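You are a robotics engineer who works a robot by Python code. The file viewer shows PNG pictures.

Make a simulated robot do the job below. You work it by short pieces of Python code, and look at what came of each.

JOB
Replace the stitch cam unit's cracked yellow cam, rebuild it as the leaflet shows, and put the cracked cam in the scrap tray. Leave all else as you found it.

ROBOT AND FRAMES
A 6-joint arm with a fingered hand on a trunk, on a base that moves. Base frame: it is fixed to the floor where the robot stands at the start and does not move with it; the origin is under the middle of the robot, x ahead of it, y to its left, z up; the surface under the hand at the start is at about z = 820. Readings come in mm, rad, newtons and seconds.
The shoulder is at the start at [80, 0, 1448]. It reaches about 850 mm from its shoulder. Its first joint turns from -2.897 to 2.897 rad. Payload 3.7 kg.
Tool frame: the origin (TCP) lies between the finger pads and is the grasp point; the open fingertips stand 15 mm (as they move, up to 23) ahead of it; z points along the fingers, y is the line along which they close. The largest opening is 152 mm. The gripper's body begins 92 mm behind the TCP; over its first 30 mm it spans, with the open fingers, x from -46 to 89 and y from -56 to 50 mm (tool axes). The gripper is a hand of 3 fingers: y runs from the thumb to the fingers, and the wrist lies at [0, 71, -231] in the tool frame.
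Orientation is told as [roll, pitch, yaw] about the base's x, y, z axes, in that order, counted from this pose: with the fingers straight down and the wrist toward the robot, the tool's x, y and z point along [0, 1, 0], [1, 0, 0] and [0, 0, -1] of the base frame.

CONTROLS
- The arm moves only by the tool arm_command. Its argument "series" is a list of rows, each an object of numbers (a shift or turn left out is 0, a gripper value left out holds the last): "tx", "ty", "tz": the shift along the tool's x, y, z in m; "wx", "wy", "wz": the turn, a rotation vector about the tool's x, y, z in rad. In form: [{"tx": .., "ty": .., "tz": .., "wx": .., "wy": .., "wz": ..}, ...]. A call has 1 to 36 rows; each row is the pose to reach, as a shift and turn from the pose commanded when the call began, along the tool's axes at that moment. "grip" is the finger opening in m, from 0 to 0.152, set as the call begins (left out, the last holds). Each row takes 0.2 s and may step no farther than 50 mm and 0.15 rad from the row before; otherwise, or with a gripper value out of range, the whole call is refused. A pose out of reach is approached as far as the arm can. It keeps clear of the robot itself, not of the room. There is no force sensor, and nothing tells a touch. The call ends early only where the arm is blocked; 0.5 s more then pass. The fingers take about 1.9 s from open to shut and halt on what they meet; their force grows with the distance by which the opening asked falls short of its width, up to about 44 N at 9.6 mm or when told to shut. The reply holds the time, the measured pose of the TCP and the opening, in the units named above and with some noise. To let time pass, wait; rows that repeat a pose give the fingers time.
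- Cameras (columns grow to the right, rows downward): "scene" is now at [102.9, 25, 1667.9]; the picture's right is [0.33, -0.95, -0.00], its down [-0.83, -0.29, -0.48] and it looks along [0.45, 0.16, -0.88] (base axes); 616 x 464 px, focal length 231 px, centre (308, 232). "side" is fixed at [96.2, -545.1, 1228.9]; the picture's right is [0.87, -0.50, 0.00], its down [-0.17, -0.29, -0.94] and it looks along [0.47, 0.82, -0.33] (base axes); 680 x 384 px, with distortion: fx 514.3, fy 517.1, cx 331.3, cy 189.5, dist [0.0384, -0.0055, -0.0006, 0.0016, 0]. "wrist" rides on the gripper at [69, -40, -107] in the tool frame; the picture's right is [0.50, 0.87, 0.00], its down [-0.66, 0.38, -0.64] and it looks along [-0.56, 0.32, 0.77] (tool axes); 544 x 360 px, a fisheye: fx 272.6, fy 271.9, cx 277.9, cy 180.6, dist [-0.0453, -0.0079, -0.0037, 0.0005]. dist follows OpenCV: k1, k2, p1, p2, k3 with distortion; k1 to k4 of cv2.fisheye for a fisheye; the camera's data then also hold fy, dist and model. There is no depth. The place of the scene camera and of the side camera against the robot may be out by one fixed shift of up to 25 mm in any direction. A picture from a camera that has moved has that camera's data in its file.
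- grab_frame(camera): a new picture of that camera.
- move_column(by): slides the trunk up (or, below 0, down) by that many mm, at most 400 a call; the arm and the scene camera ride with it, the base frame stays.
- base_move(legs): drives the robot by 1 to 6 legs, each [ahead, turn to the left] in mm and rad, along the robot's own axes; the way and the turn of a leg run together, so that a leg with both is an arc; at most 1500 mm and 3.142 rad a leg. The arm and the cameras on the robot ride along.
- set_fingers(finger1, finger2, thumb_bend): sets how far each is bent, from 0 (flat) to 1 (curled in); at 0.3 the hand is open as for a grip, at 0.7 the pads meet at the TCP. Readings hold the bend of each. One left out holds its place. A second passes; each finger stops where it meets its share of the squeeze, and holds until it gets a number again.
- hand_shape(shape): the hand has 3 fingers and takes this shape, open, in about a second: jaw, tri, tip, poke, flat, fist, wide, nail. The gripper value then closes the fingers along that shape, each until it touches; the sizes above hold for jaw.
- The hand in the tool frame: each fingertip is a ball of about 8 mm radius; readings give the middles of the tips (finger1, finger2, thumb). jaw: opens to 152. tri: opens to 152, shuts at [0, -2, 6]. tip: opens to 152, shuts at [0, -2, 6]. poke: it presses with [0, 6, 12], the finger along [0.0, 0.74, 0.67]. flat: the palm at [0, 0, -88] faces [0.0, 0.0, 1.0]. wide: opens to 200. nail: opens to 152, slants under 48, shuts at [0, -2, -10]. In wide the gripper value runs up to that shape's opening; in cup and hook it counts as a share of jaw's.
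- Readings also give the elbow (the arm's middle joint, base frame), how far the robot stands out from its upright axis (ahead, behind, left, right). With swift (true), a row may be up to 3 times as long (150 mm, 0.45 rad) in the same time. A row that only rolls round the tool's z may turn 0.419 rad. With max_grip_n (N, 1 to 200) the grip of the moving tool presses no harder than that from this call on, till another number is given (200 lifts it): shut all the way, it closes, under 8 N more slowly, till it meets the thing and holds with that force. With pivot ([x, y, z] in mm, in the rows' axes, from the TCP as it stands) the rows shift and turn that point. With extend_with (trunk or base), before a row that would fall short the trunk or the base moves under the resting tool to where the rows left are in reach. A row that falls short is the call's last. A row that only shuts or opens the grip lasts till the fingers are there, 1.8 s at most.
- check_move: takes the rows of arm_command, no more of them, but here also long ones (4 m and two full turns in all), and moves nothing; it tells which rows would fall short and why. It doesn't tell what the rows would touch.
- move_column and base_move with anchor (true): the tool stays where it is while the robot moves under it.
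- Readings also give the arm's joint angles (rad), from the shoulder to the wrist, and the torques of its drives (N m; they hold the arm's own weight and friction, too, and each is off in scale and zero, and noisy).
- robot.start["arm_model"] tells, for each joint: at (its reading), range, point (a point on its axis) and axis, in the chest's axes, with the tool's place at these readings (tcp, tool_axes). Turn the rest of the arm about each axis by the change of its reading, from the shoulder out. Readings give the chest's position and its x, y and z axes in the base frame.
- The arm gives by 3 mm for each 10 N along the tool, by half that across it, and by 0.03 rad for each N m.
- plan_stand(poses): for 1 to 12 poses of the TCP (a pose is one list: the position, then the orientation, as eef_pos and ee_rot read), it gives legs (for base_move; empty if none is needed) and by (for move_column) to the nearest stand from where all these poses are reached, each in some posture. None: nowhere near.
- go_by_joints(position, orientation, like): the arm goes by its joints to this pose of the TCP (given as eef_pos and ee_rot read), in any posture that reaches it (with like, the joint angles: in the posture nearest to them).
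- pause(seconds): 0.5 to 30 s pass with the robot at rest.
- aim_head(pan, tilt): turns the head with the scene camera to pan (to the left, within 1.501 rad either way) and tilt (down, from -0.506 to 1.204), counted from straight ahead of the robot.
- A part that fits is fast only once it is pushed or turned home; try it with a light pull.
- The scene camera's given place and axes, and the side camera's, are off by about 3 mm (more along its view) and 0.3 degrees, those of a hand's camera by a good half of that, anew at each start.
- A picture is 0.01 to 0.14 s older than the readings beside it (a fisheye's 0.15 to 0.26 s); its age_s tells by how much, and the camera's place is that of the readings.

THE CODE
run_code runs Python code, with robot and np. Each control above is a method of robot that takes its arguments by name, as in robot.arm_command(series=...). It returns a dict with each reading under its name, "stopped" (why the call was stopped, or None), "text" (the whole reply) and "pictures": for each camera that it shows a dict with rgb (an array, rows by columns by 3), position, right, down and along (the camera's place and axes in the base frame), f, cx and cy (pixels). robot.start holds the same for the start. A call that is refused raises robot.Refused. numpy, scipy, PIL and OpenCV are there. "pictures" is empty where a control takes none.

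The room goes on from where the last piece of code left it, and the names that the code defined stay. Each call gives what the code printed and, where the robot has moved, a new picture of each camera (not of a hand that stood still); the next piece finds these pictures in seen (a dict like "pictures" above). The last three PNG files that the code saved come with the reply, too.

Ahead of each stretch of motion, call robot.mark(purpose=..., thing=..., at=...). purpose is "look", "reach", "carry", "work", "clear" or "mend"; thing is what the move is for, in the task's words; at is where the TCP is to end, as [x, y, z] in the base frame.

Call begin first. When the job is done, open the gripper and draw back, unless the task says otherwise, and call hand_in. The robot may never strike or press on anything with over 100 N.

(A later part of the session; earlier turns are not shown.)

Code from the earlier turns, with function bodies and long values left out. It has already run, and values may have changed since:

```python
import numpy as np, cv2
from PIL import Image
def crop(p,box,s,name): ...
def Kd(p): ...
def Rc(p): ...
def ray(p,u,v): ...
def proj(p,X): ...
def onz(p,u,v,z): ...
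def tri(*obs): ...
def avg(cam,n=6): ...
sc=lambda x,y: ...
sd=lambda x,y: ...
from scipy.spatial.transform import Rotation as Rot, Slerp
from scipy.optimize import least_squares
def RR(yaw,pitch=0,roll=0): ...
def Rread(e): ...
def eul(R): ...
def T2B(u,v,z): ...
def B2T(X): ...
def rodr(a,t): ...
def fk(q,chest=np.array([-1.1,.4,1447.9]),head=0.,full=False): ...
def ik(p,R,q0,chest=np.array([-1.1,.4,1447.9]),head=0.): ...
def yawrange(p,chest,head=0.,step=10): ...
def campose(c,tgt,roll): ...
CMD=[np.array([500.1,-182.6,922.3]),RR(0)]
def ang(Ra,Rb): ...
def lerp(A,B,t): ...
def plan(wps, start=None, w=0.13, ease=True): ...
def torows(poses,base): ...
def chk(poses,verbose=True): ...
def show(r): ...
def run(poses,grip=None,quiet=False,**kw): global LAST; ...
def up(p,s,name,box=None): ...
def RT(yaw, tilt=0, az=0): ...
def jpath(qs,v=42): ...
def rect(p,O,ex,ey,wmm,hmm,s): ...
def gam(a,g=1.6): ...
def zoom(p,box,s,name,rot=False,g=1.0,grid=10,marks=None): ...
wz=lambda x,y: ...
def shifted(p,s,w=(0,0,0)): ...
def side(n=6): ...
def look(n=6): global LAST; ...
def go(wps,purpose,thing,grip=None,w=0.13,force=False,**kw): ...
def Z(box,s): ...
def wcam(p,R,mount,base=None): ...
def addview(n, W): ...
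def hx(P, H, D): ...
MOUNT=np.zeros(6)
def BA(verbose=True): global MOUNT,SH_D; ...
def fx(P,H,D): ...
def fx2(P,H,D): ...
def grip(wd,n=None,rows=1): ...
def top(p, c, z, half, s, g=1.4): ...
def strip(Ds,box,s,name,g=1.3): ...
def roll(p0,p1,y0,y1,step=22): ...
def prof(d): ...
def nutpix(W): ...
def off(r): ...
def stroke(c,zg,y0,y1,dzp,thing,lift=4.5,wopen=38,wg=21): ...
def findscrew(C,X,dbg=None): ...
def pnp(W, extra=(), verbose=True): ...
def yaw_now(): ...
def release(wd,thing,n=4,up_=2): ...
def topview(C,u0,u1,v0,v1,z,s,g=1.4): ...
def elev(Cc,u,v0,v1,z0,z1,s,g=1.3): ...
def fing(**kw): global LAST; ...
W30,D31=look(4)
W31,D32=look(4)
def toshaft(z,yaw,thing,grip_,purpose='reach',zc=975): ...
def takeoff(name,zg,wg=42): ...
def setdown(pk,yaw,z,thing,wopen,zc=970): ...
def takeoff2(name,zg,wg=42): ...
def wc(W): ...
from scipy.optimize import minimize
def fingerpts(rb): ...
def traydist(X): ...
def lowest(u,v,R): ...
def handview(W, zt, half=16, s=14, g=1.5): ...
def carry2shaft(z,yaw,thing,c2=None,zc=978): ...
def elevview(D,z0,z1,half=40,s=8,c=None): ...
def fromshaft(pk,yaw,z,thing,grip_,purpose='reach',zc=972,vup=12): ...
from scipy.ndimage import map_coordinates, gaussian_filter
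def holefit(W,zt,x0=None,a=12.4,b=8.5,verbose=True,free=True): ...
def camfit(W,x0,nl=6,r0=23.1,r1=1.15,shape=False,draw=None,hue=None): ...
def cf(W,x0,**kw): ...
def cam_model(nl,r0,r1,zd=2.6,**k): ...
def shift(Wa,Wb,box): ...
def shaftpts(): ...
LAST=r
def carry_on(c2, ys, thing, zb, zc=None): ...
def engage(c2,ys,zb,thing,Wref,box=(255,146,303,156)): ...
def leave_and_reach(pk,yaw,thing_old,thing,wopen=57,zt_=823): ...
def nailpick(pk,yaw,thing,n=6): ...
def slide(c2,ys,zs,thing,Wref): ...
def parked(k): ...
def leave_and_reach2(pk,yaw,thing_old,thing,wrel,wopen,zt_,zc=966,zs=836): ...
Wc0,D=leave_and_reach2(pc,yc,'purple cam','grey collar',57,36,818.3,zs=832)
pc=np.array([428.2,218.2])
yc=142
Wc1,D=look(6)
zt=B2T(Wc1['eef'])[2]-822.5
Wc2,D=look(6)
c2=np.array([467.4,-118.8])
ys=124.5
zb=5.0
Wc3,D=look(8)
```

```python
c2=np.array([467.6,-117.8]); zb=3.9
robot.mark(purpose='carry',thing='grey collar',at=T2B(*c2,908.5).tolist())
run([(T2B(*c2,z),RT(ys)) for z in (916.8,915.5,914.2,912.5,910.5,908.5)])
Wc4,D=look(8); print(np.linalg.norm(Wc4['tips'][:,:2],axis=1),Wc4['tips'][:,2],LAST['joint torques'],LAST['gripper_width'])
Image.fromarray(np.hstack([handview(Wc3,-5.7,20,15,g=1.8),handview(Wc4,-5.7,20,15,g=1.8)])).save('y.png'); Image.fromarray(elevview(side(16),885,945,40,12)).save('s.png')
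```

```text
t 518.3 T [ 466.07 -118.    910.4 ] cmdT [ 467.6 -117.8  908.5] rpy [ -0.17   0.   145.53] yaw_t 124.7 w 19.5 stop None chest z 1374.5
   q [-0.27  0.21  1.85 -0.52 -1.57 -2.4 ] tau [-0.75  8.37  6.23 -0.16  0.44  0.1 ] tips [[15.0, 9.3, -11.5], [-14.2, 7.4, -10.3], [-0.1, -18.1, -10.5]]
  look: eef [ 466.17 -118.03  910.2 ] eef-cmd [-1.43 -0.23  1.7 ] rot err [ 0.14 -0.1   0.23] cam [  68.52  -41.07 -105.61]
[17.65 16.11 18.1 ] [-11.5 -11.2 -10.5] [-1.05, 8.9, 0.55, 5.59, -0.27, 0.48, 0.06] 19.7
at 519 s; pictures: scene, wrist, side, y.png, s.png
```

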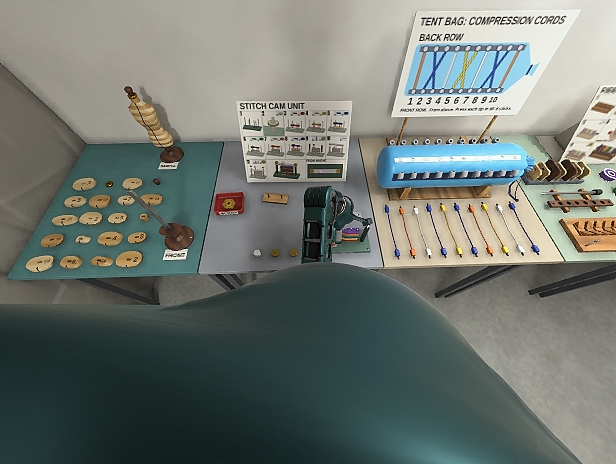

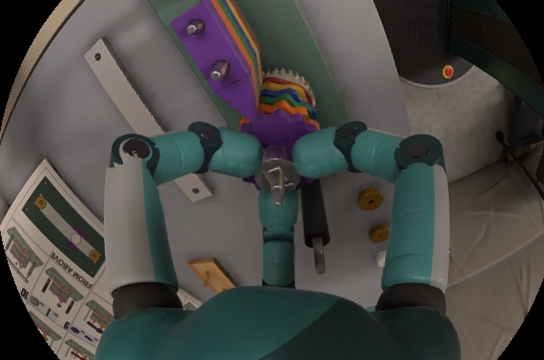

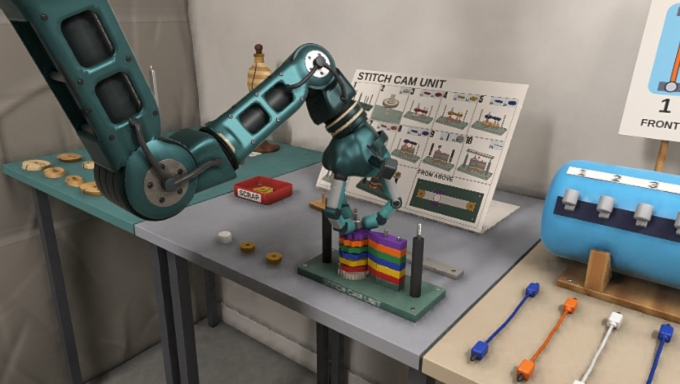

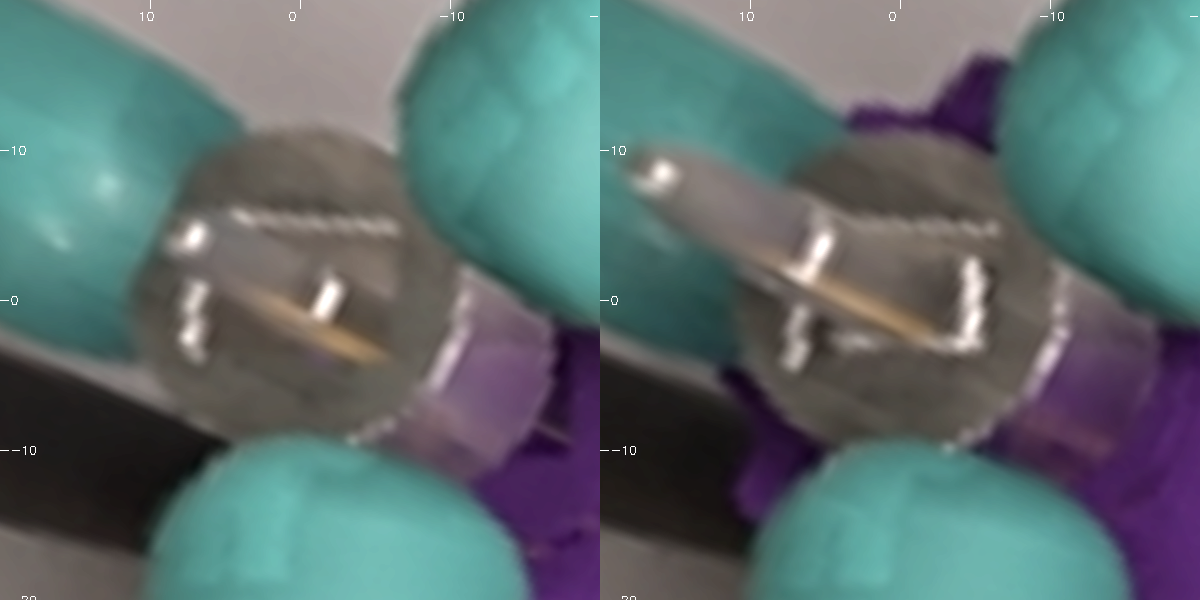

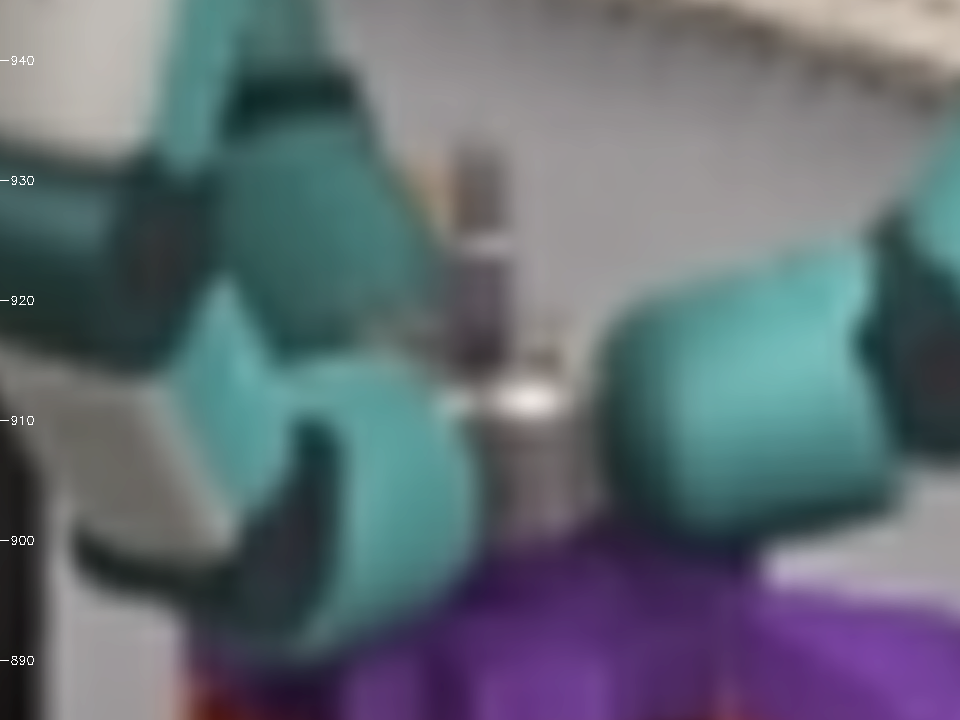

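```python
ch=np.array(LAST['chest position'])
for nm,p in (('bridge on table',T2B(581,-149,817)),('bridge lifted',T2B(540,-147,965)),('over unit',T2B(467.7,-145.5,960)),('on unit',T2B(467.7,-145.5,918))):
    print(nm,yawrange(p,ch,step=5))
for y in (120,180):
    q=np.array(LAST['joint angles'])
    print(y,[np.round(ik(p,RT(y),q,ch)[0],2) for p in (T2B(581,-149,817),T2B(467.7,-145.5,960))])
Image.fromarray(np.hstack([W30['rgb'],W31['rgb']])).resize((1632,540)).save('y.png')
```

```text
bridge on table [[-185, -120], [90, 160]]
bridge lifted [[-185, -105], [75, 155]]
over unit [[-185, -120], [85, 155]]
on unit [[-185, -110], [75, 155]]
120 [array([-0.24,  0.59,  0.  ,  0.88, -0.62, -1.08, -2.03]), array([-0.21,  0.3 ,  0.  ,  1.93, -0.53, -1.72, -2.47])]
180 [array([-0.09,  0.49,  0.  ,  1.05,  0.22, -0.87, -3.5 ]), array([-0.02,  0.25,  0.  ,  2.  ,  0.22, -1.59, -3.41])]
at 519 s; pictures: y.png
```

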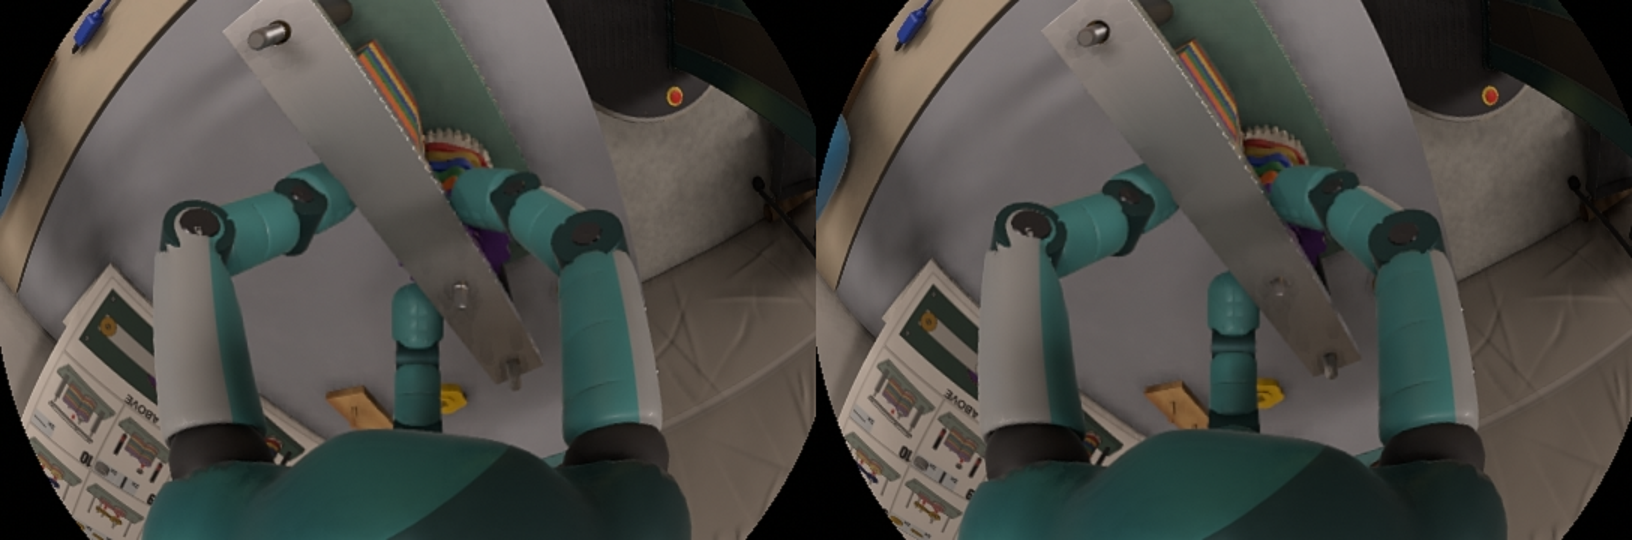

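```python
pbr=np.array([590.6,-149.3]); ybr=119.5
Wr0,D=leave_and_reach2(pbr,ybr,'grey collar','bridge',36,50,820,zc=962,zs=834)
C=wc(Wr0)
Image.fromarray(topview(C,545,625,-255,-45,820.7,6)).save('y.png'); Image.fromarray(elevview(side(12),870,940,45,8)).save('s.png')
```

```text
t 523.0 T [ 591.13 -150.1   819.9 ] cmdT [ 590.6 -149.3  820. ] rpy [  0.06   0.11 140.37] yaw_t 119.6 w 49.5 stop None chest z 1374.6
   q [-0.24  0.64  0.8  -0.63 -1.07 -2.  ] tau [-0.46 13.33  6.29 -0.54  0.06 -0.09] tips [[29.4, 17.4, -7.9], [-28.1, 15.3, -8.8], [0.3, -32.9, -8.3]]
  look: eef [ 591.13 -150.1   820.  ] eef-cmd [ 0.53 -0.8   0.  ] rot err [-0.12 -0.05  0.07] cam [  68.49  -40.09 -106.65]
[34.16 32.   32.9 ] [-7.9 -8.8 -8.3] [-0.46, 12.9, 0.51, 5.97, -0.53, 0.19, -0.08]
at 524 s; pictures: scene, wrist, side, y.png, s.png
```

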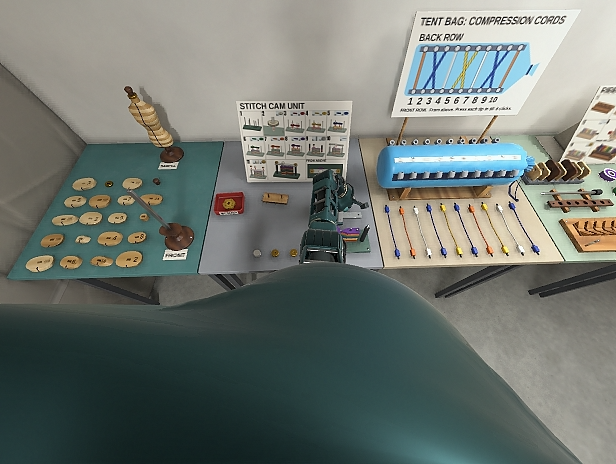

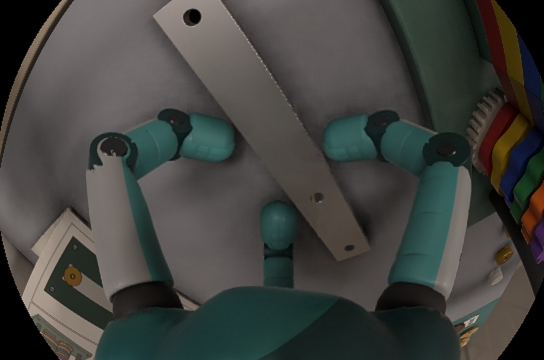

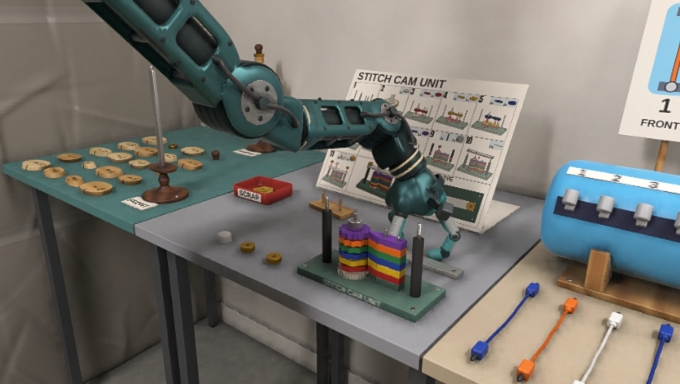

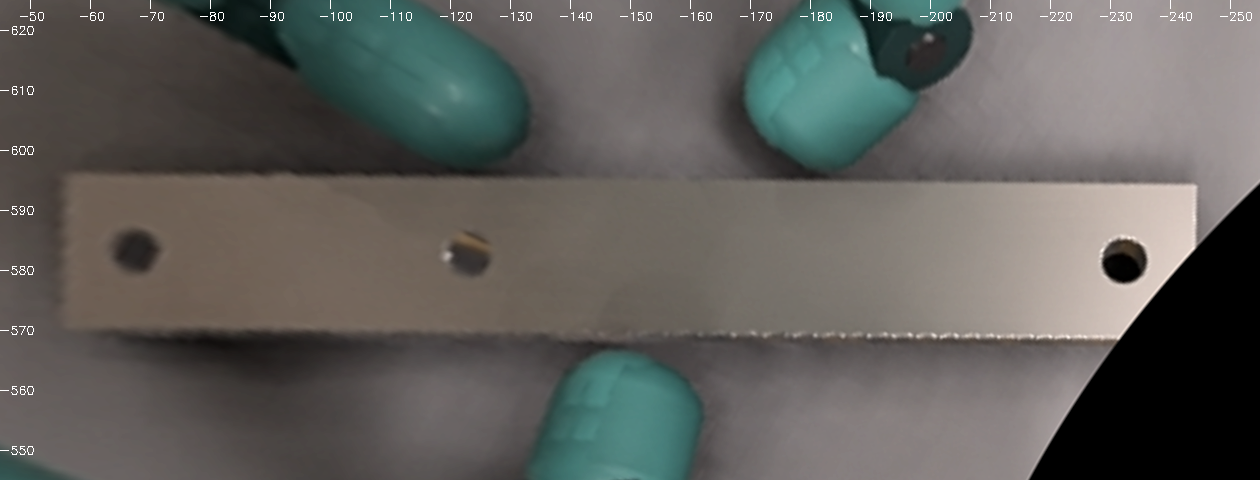

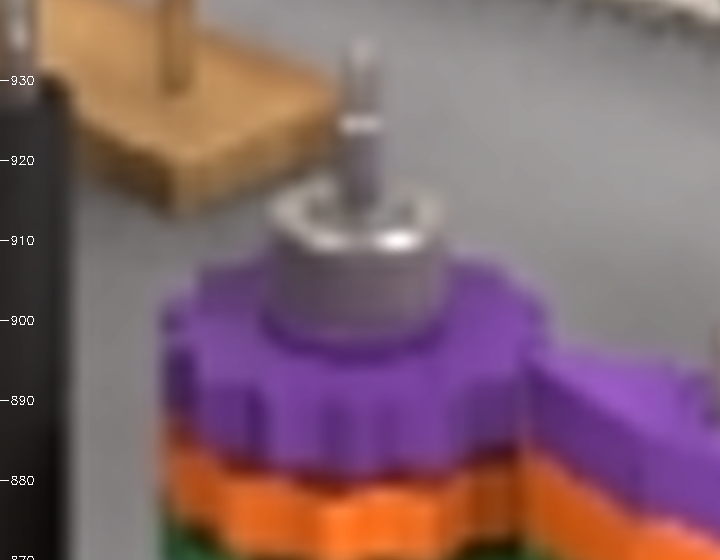

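```python
pbr=np.array([591.2,-149.8])
robot.mark(purpose='reach',thing='bridge',at=T2B(*pbr,817).tolist())
run([(T2B(*pbr,818),RT(ybr)),(T2B(*pbr,817),RT(ybr))],grip=46,max_grip_n=15,quiet=True)
run([(T2B(*pbr,817),RT(ybr))],grip=34,max_grip_n=8)
Wr1,D=look(6); print(Wr1['tips'],np.linalg.norm(Wr1['tips'][:,:2],axis=1),LAST['joint torques'],LAST['gripper_width'])
Image.fromarray(np.vstack([topview(wc(Wr0),555,620,-255,-45,820.7,6),topview(wc(Wr1),555,620,-255,-45,820.7,6)])).save('y.png')
```

```text
t 525.1 T [ 591.08 -149.65  818.1 ] cmdT [ 591.2 -149.8  817. ] rpy [ -0.06   0.11 140.49] yaw_t 119.7 w 39.7 stop None chest z 1374.5
   q [-0.24  0.64  0.79 -0.64 -1.06 -2.  ] tau [-0.56 12.4   4.79 -0.37  0.14 -0.08] tips [[24.3, 13.5, -10.3], [-23.3, 13.5, -9.4], [-0.4, -27.5, -11.0]]
  look: eef [ 590.99 -149.61  817.5 ] eef-cmd [-0.21  0.19  0.5 ] rot err [-0.12 -0.05  0.19] cam [  68.75  -38.94 -106.05]
[[ 23.1  13.  -10.2]
 [-20.2  13.2 -11. ]
 [ -0.4 -24.1 -11.3]] [26.51 24.13 24.1 ] [-0.33, 12.96, 0.57, 5.56, -0.44, 0.0, -0.09] 35.8
at 526 s; pictures: scene, wrist, side, y.png
```

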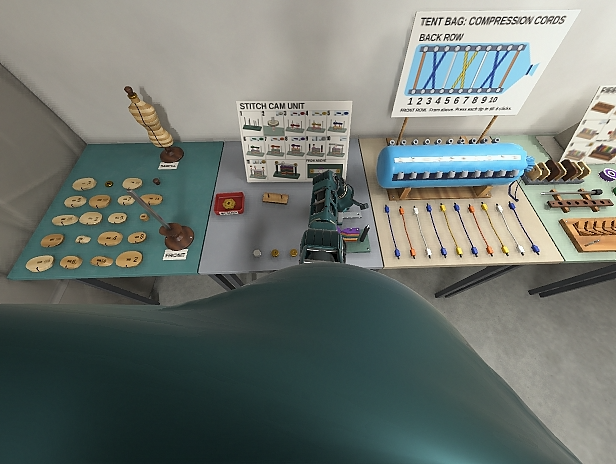

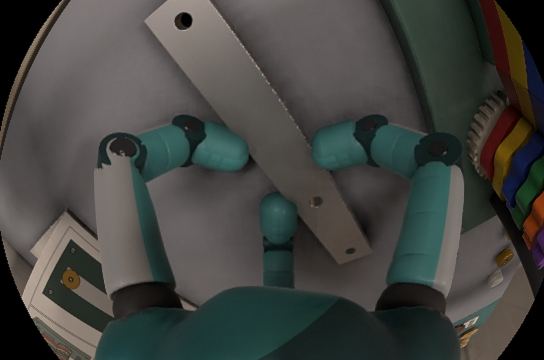

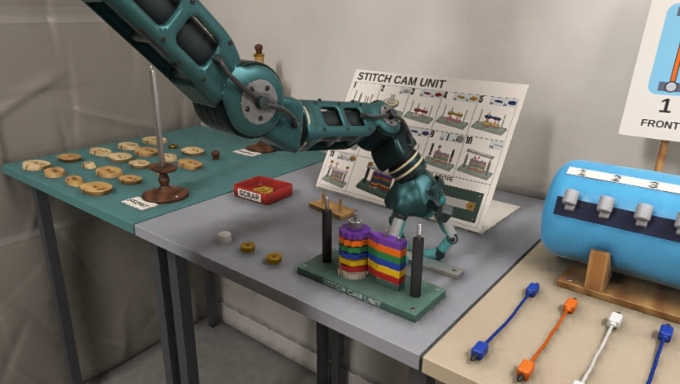

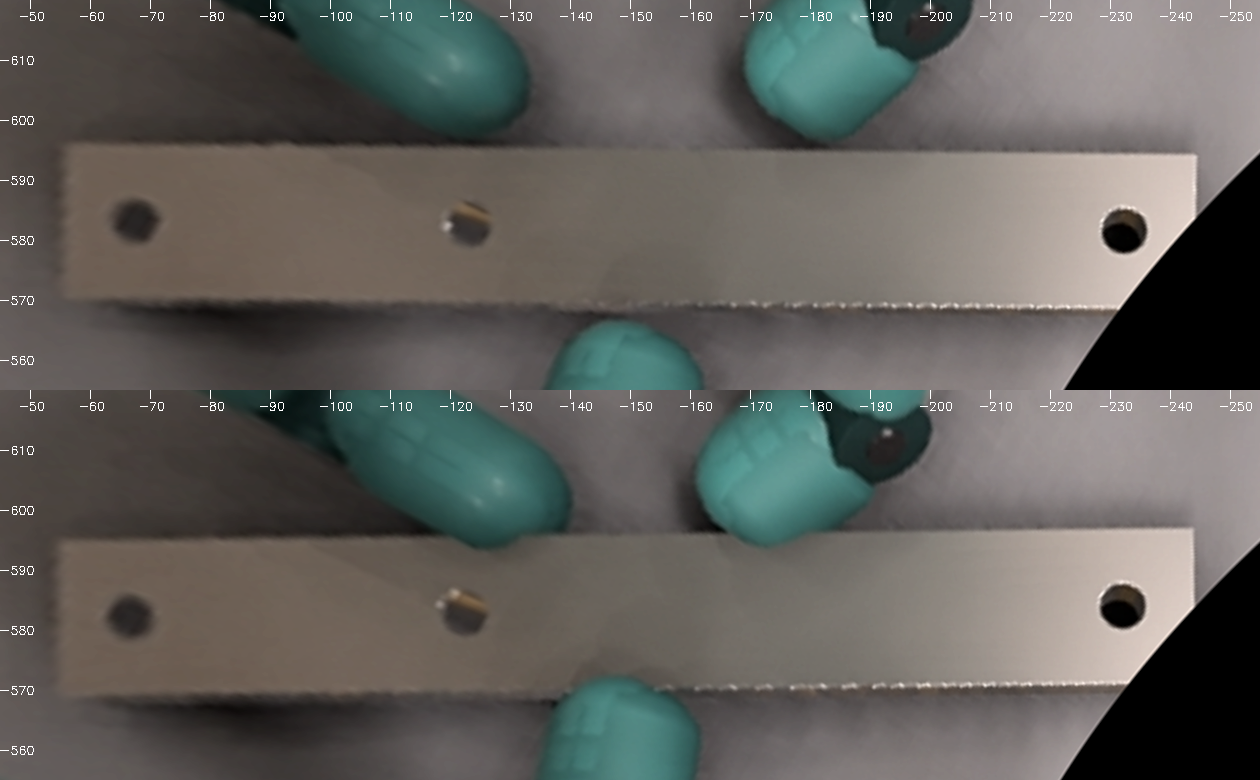

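```python
run([(T2B(*pbr,817),RT(ybr))],grip=30,max_grip_n=6)
robot.mark(purpose='carry',thing='bridge',at=T2B(*pbr,838).tolist())
run([(T2B(*pbr,z),RT(ybr)) for z in (820,825,832,838)])
Wr2,D=look(6); print(Wr2['tips'],np.linalg.norm(Wr2['tips'][:,:2],axis=1),LAST['joint torques'],LAST['gripper_width'])
dz=B2T(Wr2['eef'])[2]-817.5
Image.fromarray(np.vstack([topview(wc(Wr1),555,620,-255,-45,820.7,6),topview(wc(Wr2),555,620,-255,-45,820.7+dz,6)])).save('y.png')
zoom(side(12),(370,210,480,290),9,'s.png',g=1.2)
```

```text
t 526.3 T [ 591.02 -149.52  817.7 ] cmdT [ 591.2 -149.8  817. ] rpy [  0.06   0.11 140.37] yaw_t 119.6 w 35.0 stop None chest z 1374.6
   q [-0.24  0.64  0.79 -0.64 -1.06 -2.  ] tau [-0.62 13.05  5.08 -0.54  0.02 -0.03] tips [[22.9, 13.7, -11.1], [-20.3, 10.5, -10.5], [-0.4, -24.1, -11.3]]
t 527.6 T [ 590.37 -149.27  838.4 ] cmdT [ 591.2 -149.8  838. ] rpy [  0.06   0.11 140.37] yaw_t 119.6 w 34.8 stop None chest z 1374.5
   q [-0.24  0.61  0.91 -0.61 -1.14 -2.06] tau [-0.63 14.01  5.74 -0.62  0.09 -0.07] tips [[23.9, 13.3, -9.6], [-20.5, 12.0, -11.3], [-0.4, -24.1, -11.3]]
  look: eef [ 590.56 -149.34  838.4 ] eef-cmd [-0.64  0.46  0.4 ] rot err [-0.12 -0.05  0.07] cam [  69.18  -41.44 -105.35]
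[[ 23.9  13.3  -9.6]
 [-20.5  12.  -11.3]
 [ -0.4 -24.1 -11.3]] [27.35 23.75 24.1 ] [-0.79, 13.8, 0.34, 6.39, -0.59, 0.25, -0.09] 34.8
at 528 s; pictures: scene, wrist, side, y.png, s.png
```

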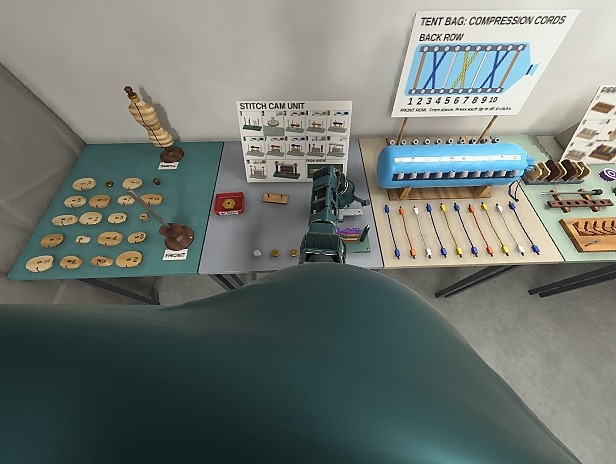

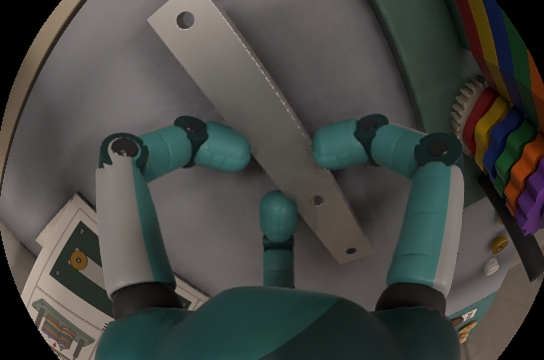

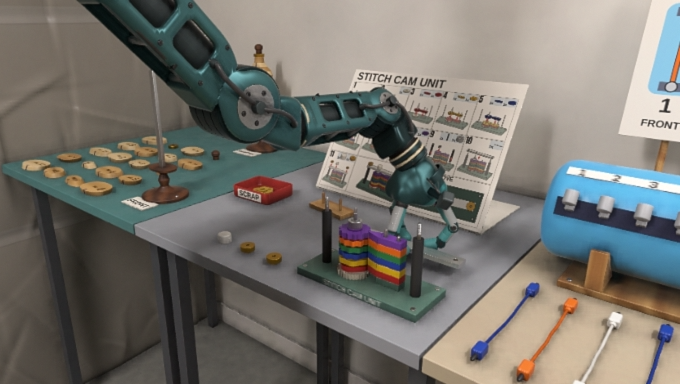

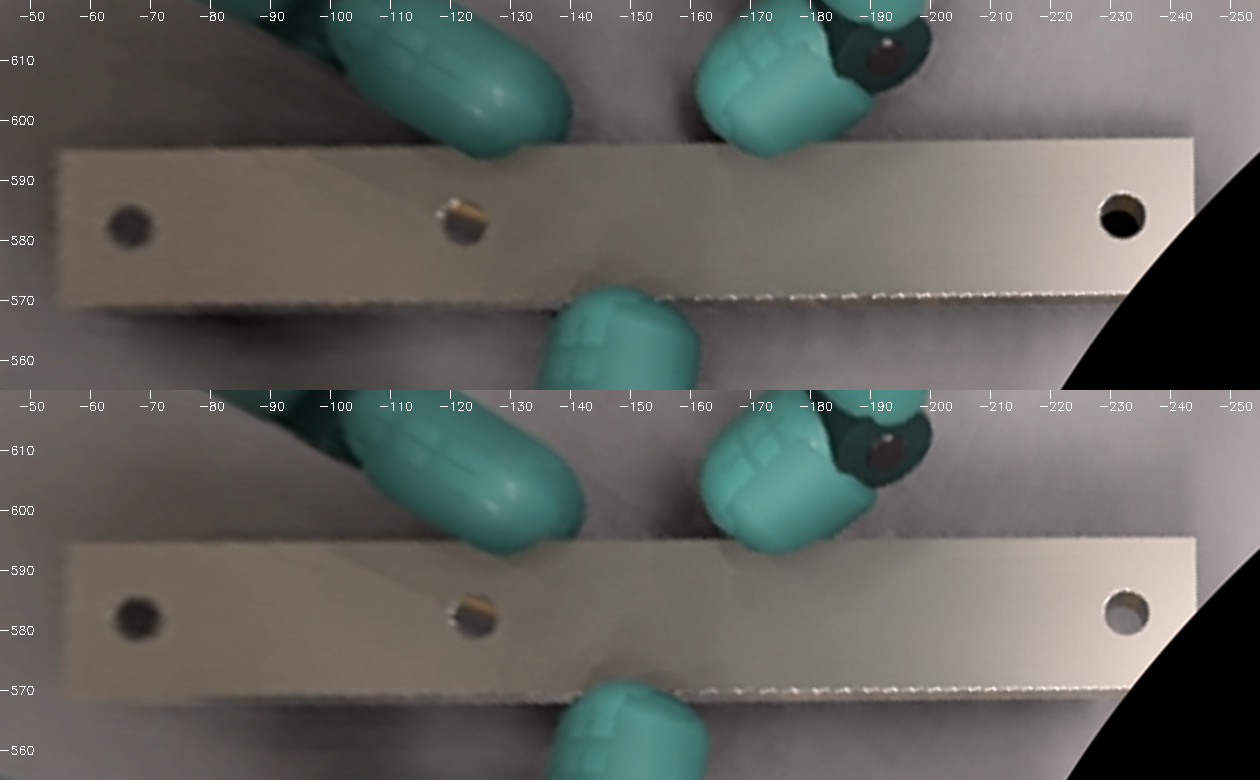

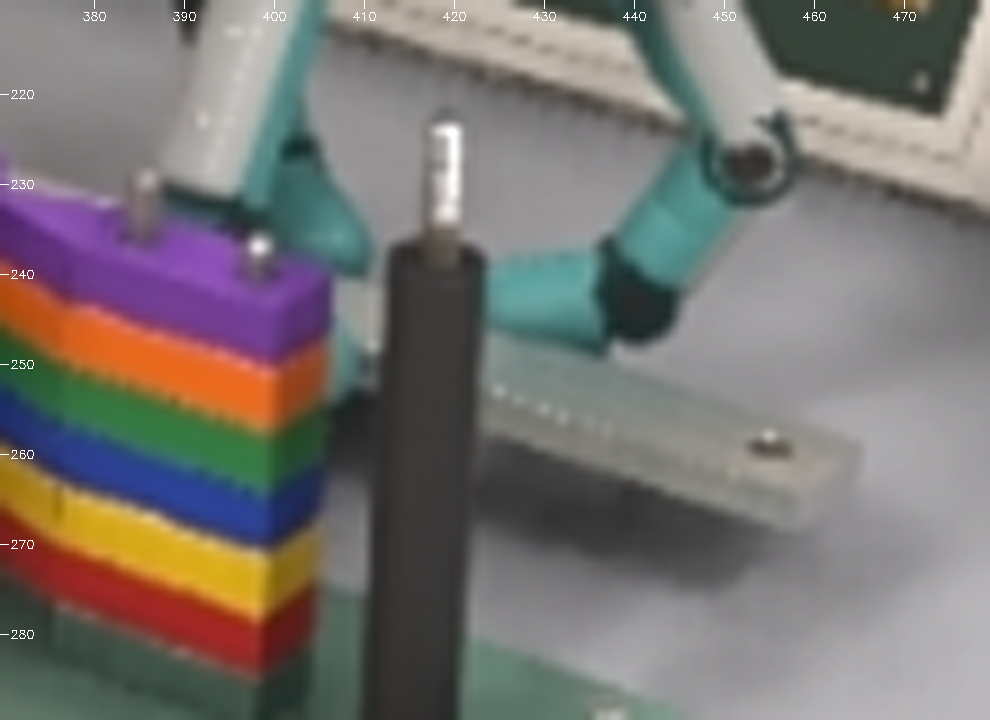

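```python
def circfit(C,X0,r,rng=2.5,sign=-1):
    # centre of a round dark/bright patch on the level plane through X0
    g=np.log(gaussian_filter(C['rgb'].astype(float).sum(2),.4)+20); th=np.linspace(0,2*np.pi,48,endpoint=False); e=np.c_[np.cos(th),np.sin(th),0*th]
    def sc(d):
        c=X0+[d[0],d[1],0]; a=proj(C,c+e*(r-.5)); b=proj(C,c+e*(r+.5))
        df=map_coordinates(g,[b[:,1],b[:,0]],order=1)-map_coordinates(g,[a[:,1],a[:,0]],order=1)
        return -np.sum(np.sqrt(np.abs(df)+1e-3))
    b=min((sc((x,y)),x,y) for x in np.arange(-rng,rng+.1,.25) for y in np.arange(-rng,rng+.1,.25))
    d=minimize(sc,b[1:],method='Nelder-Mead',options=dict(initial_simplex=np.array(b[1:])+[[0,0],[.2,0],[0,.2]])).x
    return X0+[d[0],d[1],0]
def barinhand(W,zt=-2.6,guess=((-8.2,82.5),(-7.9,26.5),(-7.2,-83))):
    C=wcam(T2B(0,0,0),RT(120),MOUNT,W)
    H=np.array([B2T(circfit(C,T2B(u,v,-zt),3.6)) for u,v in guess]); print('  holes',np.round(H[:,:2],2).tolist(),'LM %.2f LR %.2f'%(H[0,1]-H[1,1],H[0,1]-H[2,1]))
    return H,C
H1,_=barinhand(Wr1); H2,Ch=barinhand(Wr2)
SL=np.array([467.1,-62.6]); SR=np.array([467.5,-228.9])
def bartarget(H):
    a=np.arctan2(*(SL-SR)[::-1])-np.arctan2(*(H[0,:2]-H[2,:2])[::-1]); Rm=np.array([[np.cos(a),-np.sin(a)],[np.sin(a),np.cos(a)]])
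    return (SL+SR)/2-Rm@((H[0,:2]+H[2,:2])/2),120+np.degrees(a)
cb,ysb=bartarget(H2); print(cb,ysb)
wps=[(T2B(586,-149,900),RT(ybr),22,25),(T2B(560,-148,963),RT(ysb),26,22),(T2B(cb[0]+3,cb[1],963),RT(ysb),24,8),(T2B(*cb,948.5),RT(ysb),6)]
go(wps,'carry','bridge')
Wr3,D=look(8); H3,Ch=barinhand(Wr3); C=pnp(Wr3); print(LAST['gripper_width'])
Image.fromarray(topview(C,425,505,-255,-40,B2T(C['hp'])[2]+2.6,6)).save('y.png'); Image.fromarray(elev(side(16),467.5,-255,-40,900,970,6)).save('s.png')
```

```text
holes [[-8.8, 84.2], [-8.36, 27.77], [-6.11, -83.24]] LM 56.43 LR 167.44
  holes [[-9.19, 84.44], [-8.24, 26.88], [-7.09, -83.04]] LM 57.56 LR 167.48
[ 475.43 -146.53] 119.42176069938246
t 530.8 T [ 475.52 -146.08  948.2 ] cmdT [ 475.43 -146.53  948.5 ] rpy [  0.06   0.11 140.37] yaw_t 119.6 w 34.4 stop None chest z 1374.5
   q [-0.21  0.3   1.88 -0.53 -1.68 -2.44] tau [-0.88  9.18  6.12 -0.44  0.43 -0.05] tips [[23.2, 12.5, -10.5], [-19.9, 11.1, -10.4], [-0.4, -24.1, -11.3]]
  look: eef [ 475.46 -145.95  948.2 ] eef-cmd [ 0.03  0.58 -0.3 ] rot err [-0.12 -0.05  0.15] cam [  68.81  -39.7  -107.75]
  holes [[-9.16, 82.65], [-8.69, 25.54], [-7.43, -82.62]] LM 57.12 LR 165.27
  pnp n 0 cost 0.0 hand [ 475.6  -145.7   948.58] hand-cmd [0.17 0.83 0.08]
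34.4
at 531 s; pictures: scene, wrist, side, y.png, s.png
```

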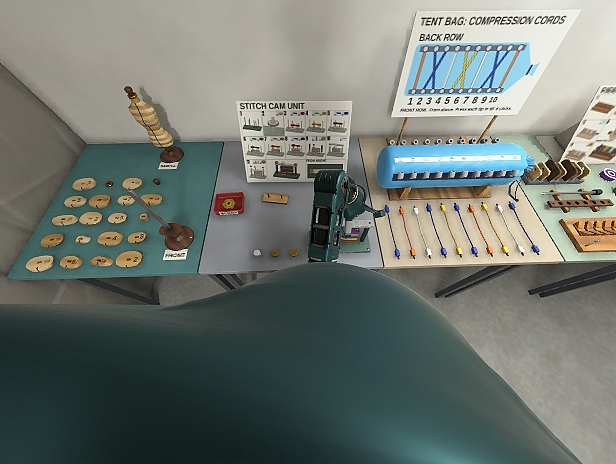

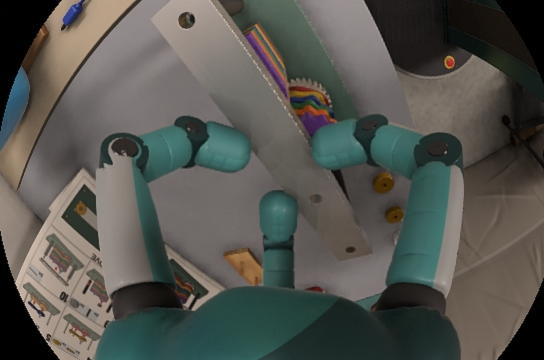

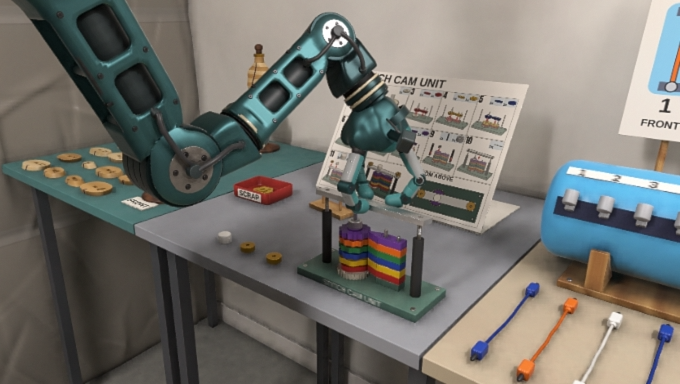

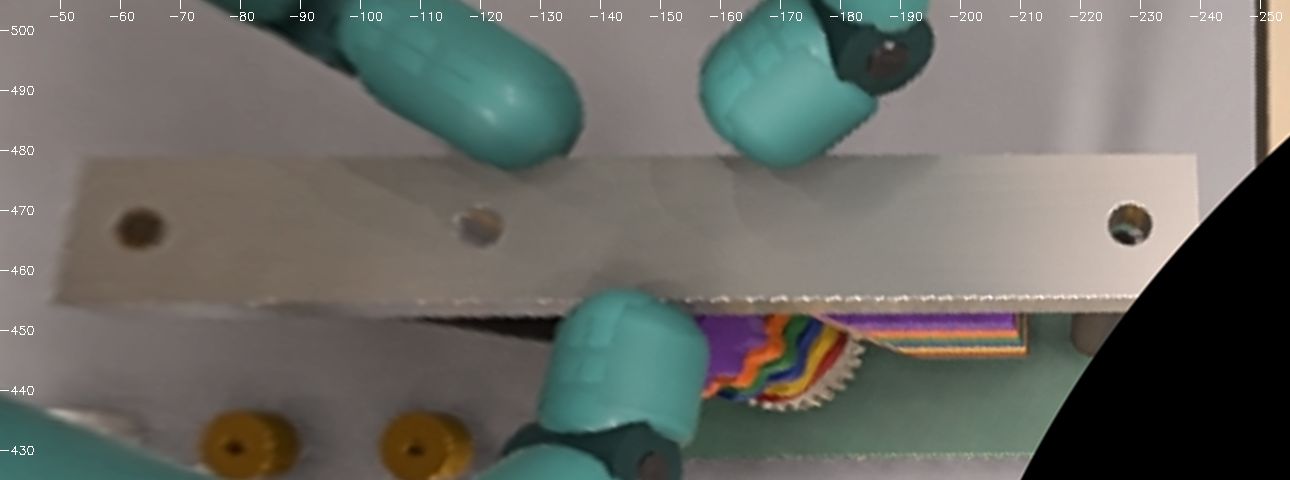

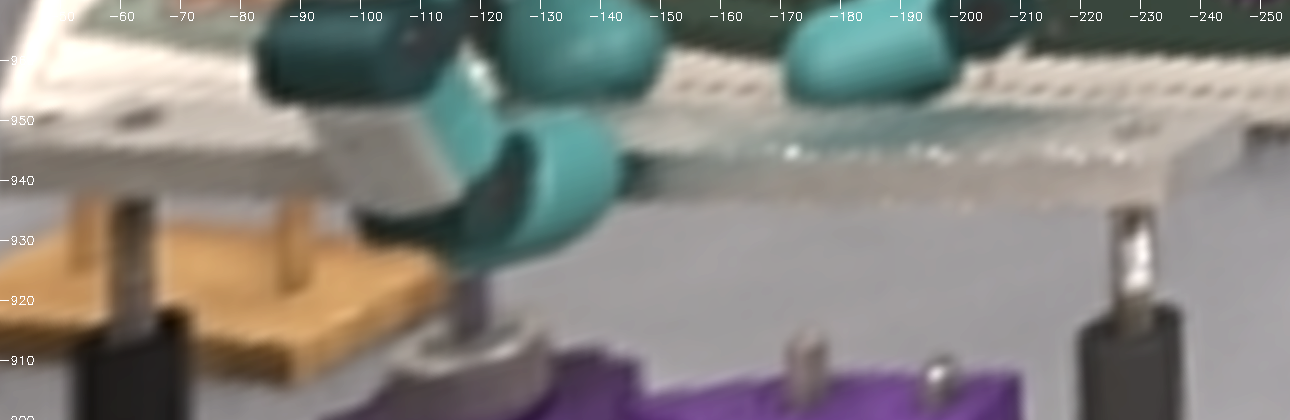

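```python
def barmodel(Wd=26.,Ln=189.,rh=3.65):
    P=[];N=[];K=[]
    for y in np.arange(-90,92,4.):
        for sg in (1,-1): P.append([sg*Wd/2,y,0]);N.append([sg,0,0]);K.append(0)
    for x in np.arange(-10,11,2.):
        for sg in (1,-1): P.append([x,sg*Ln/2,0]);N.append([0,sg,0]);K.append(1)
    for y in (83.15,27.15,-83.15):
        for th in np.linspace(0,6.283,20,endpoint=False):
            e=np.array([np.cos(th),np.sin(th),0]); P.append(np.array([0,y,0])+e*rh);N.append(e);K.append(2)
    return np.array(P),np.array(N,float),np.array(K)
ET=np.array([T2B(1,0,0),T2B(0,1,0),[0,0,1.]]).T
def barfit(W,x0,draw=None,shape=False,dims=(26.,189.,3.65)):
    C=wcam(T2B(0,0,0),RT(120),MOUNT,W); img=W['rgb'].astype(float); F=[gaussian_filter(np.log(img[...,c]+12),.5) for c in range(3)]
    def pts(x):
        P,N,K=barmodel(*(x[6:] if len(x)>6 else dims)); Rm=Rot.from_rotvec(np.radians(x[3:6])).as_matrix()
        X=(P@Rm.T+x[:3])@ET.T; a=proj(C,X); n=proj(C,X+(N@Rm.T)@ET.T*.5)-a
        t=proj(C,X+(np.cross([0,0,1],N)@Rm.T)@ET.T*.5)-a; m=np.c_[t[:,1],-t[:,0]]; m/=np.linalg.norm(m,axis=1)[:,None]; return a,m,K
    teal=gaussian_filter(((img[...,1]>img[...,0]*1.3)&(np.abs(img[...,2]-img[...,1])<.2*img[...,1])).astype(float),1.5); dark=gaussian_filter((img.sum(2)<20).astype(float),2)
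    x=np.array(list(x0)+(list(dims) if shape else []),float)
    for rng in (3,2.5,2,1.5,1.5):
        a,n,K=pts(x); s=np.arange(-rng,rng+.01,.1); Q=a[:,None]+s[None,:,None]*n[:,None]; mc=lambda f,q: map_coordinates(f,[q[...,1],q[...,0]],order=1,mode='nearest')
        g=sum((mc(f,Q+n[:,None]*.5)-mc(f,Q-n[:,None]*.5))**2 for f in F); k=g.argmax(1)
        ok=(k>0)&(k<len(s)-1)&(g.max(1)>.001)&(mc(teal,a)<.04)&(mc(dark,a)<.05)&(a[:,1]>2); T=Q[np.arange(len(a)),k]
        r=least_squares(lambda y:((pts(y)[0]-T)*n).sum(1)[ok],x,loss='soft_l1',f_scale=.2); x=r.x
    print('  bar',np.round(x,2),'n',ok.sum(),'med %.2f'%np.median(np.abs(r.fun)))
    if draw: return x,zoom(W,(130,0,390,280),3.4,draw,g=1.3,marks=[pts(x)[0][ok]],grid=0)
    return x
x0=barfit(Wr0,[-8.6,0,0,0,0,-1],shape=True)
x1=barfit(Wr1,[-7.6,0,2.6,0,0,.8],shape=True); dims=tuple(x1[6:])
x2,i2=barfit(Wr2,[-8,0,2.6,0,0,.6],draw='y.png',dims=dims)
x3,i3=barfit(Wr3,[-8.4,0,2.4,0,6,.6],draw='y.png',dims=dims)
Image.fromarray(np.hstack([i2,i3])).save('y.png')
```

```text
bar [ -8.87   0.23  -0.28   0.41  -0.5   -0.03  26.26 190.05   3.4 ] n 143 med 0.19
  bar [ -7.79  -0.12   3.21   0.2   -0.54   0.98  26.13 190.1    3.51] n 137 med 0.18
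  bar [-8.09 -0.07  2.3   0.77  0.46  0.99] n 144 med 0.20
  bar [-7.65 -0.06  0.34  1.21  6.99  1.12] n 146 med 0.21
at 531 s; pictures: y.png
```

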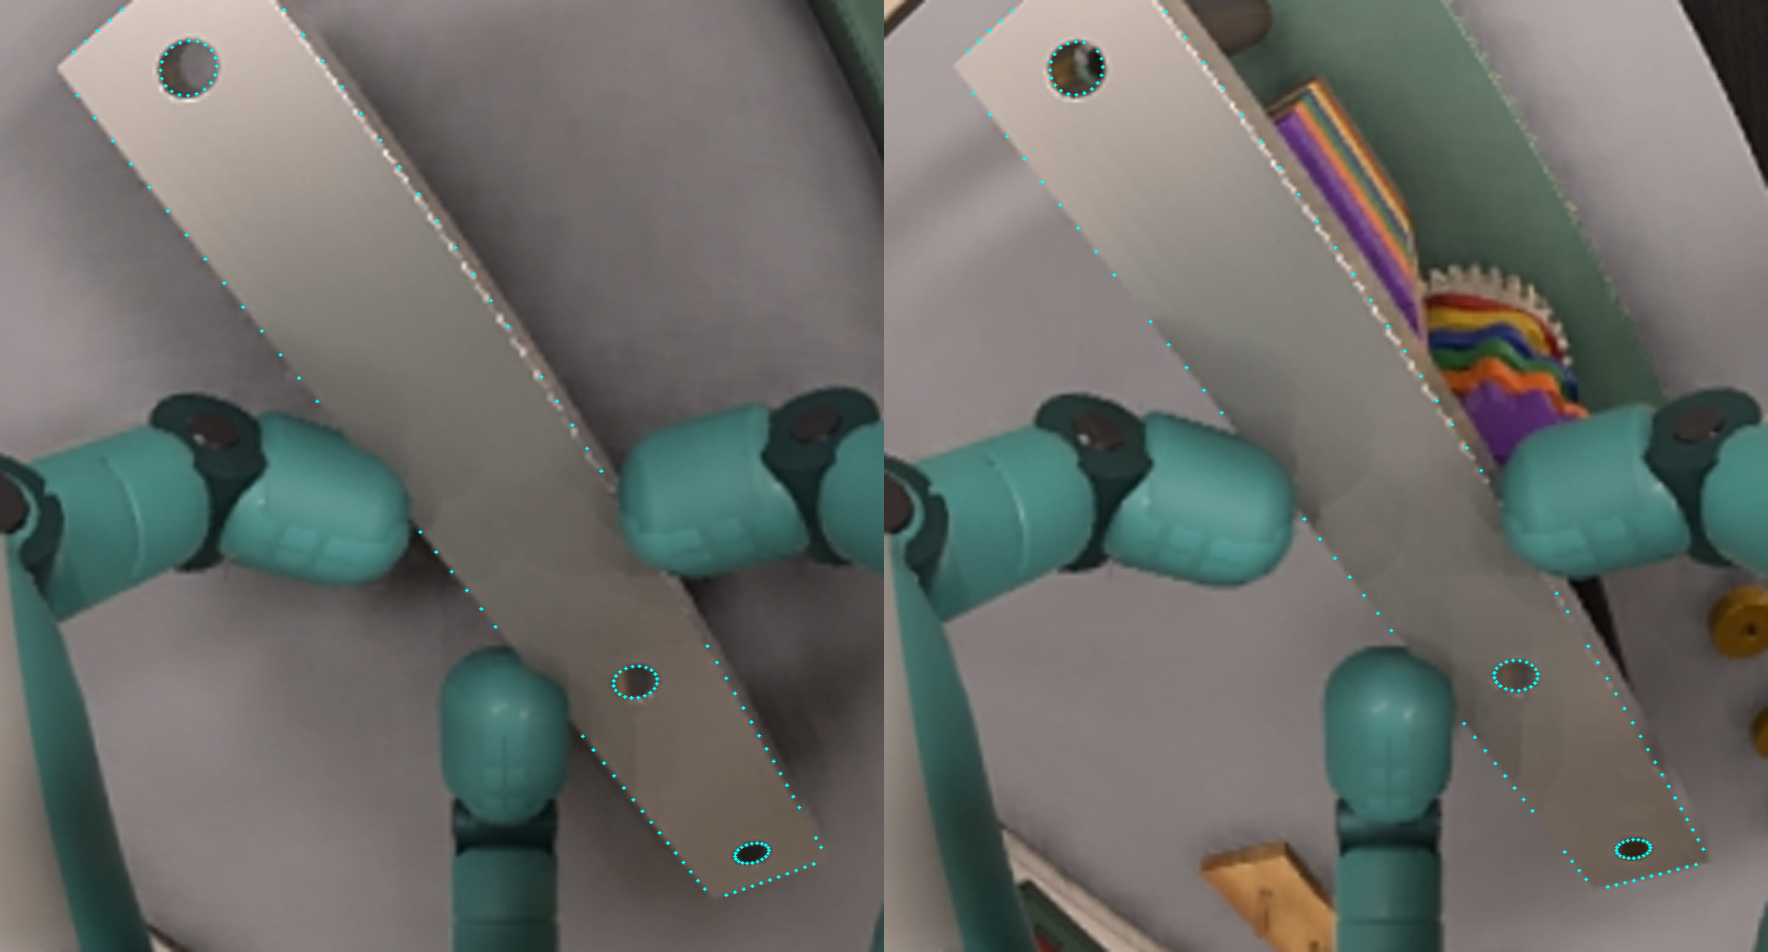

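```python
Wr3b,D=look(16) if False else (Wr3,None)
Wq=avg('wrist',16); 
for k in ('eef','R','tips','cmd','width'): Wq[k]=Wr3[k]
C=wc(Wr3); C['rgb']=Wq['rgb']
th=np.linspace(0,6.283,24,endpoint=False)
ring=lambda c,r,z: np.array([T2B(c[0]+r*np.cos(t),c[1]+r*np.sin(t),z) for t in th])
i1=zoom(C,(168,2,204,38),22,'y.png',g=1.7,marks=[proj(C,ring(SR,2.5,939))],grid=0)
i2=zoom(C,(210,0,350,140),6,'g.png',g=1.5,marks=[proj(C,ring(SR,8.5,825)),proj(C,np.array([T2B(424,v,824.8) for v in range(-250,-40,6)]))],grid=0)
D=side(24); Image.fromarray(np.hstack([elev(D,467.5,-80,-45,915,960,16),elev(D,467.5,-247,-212,915,960,16)])).save('s.png')
```

```text
at 531 s; pictures: y.png, g.png, s.png
```

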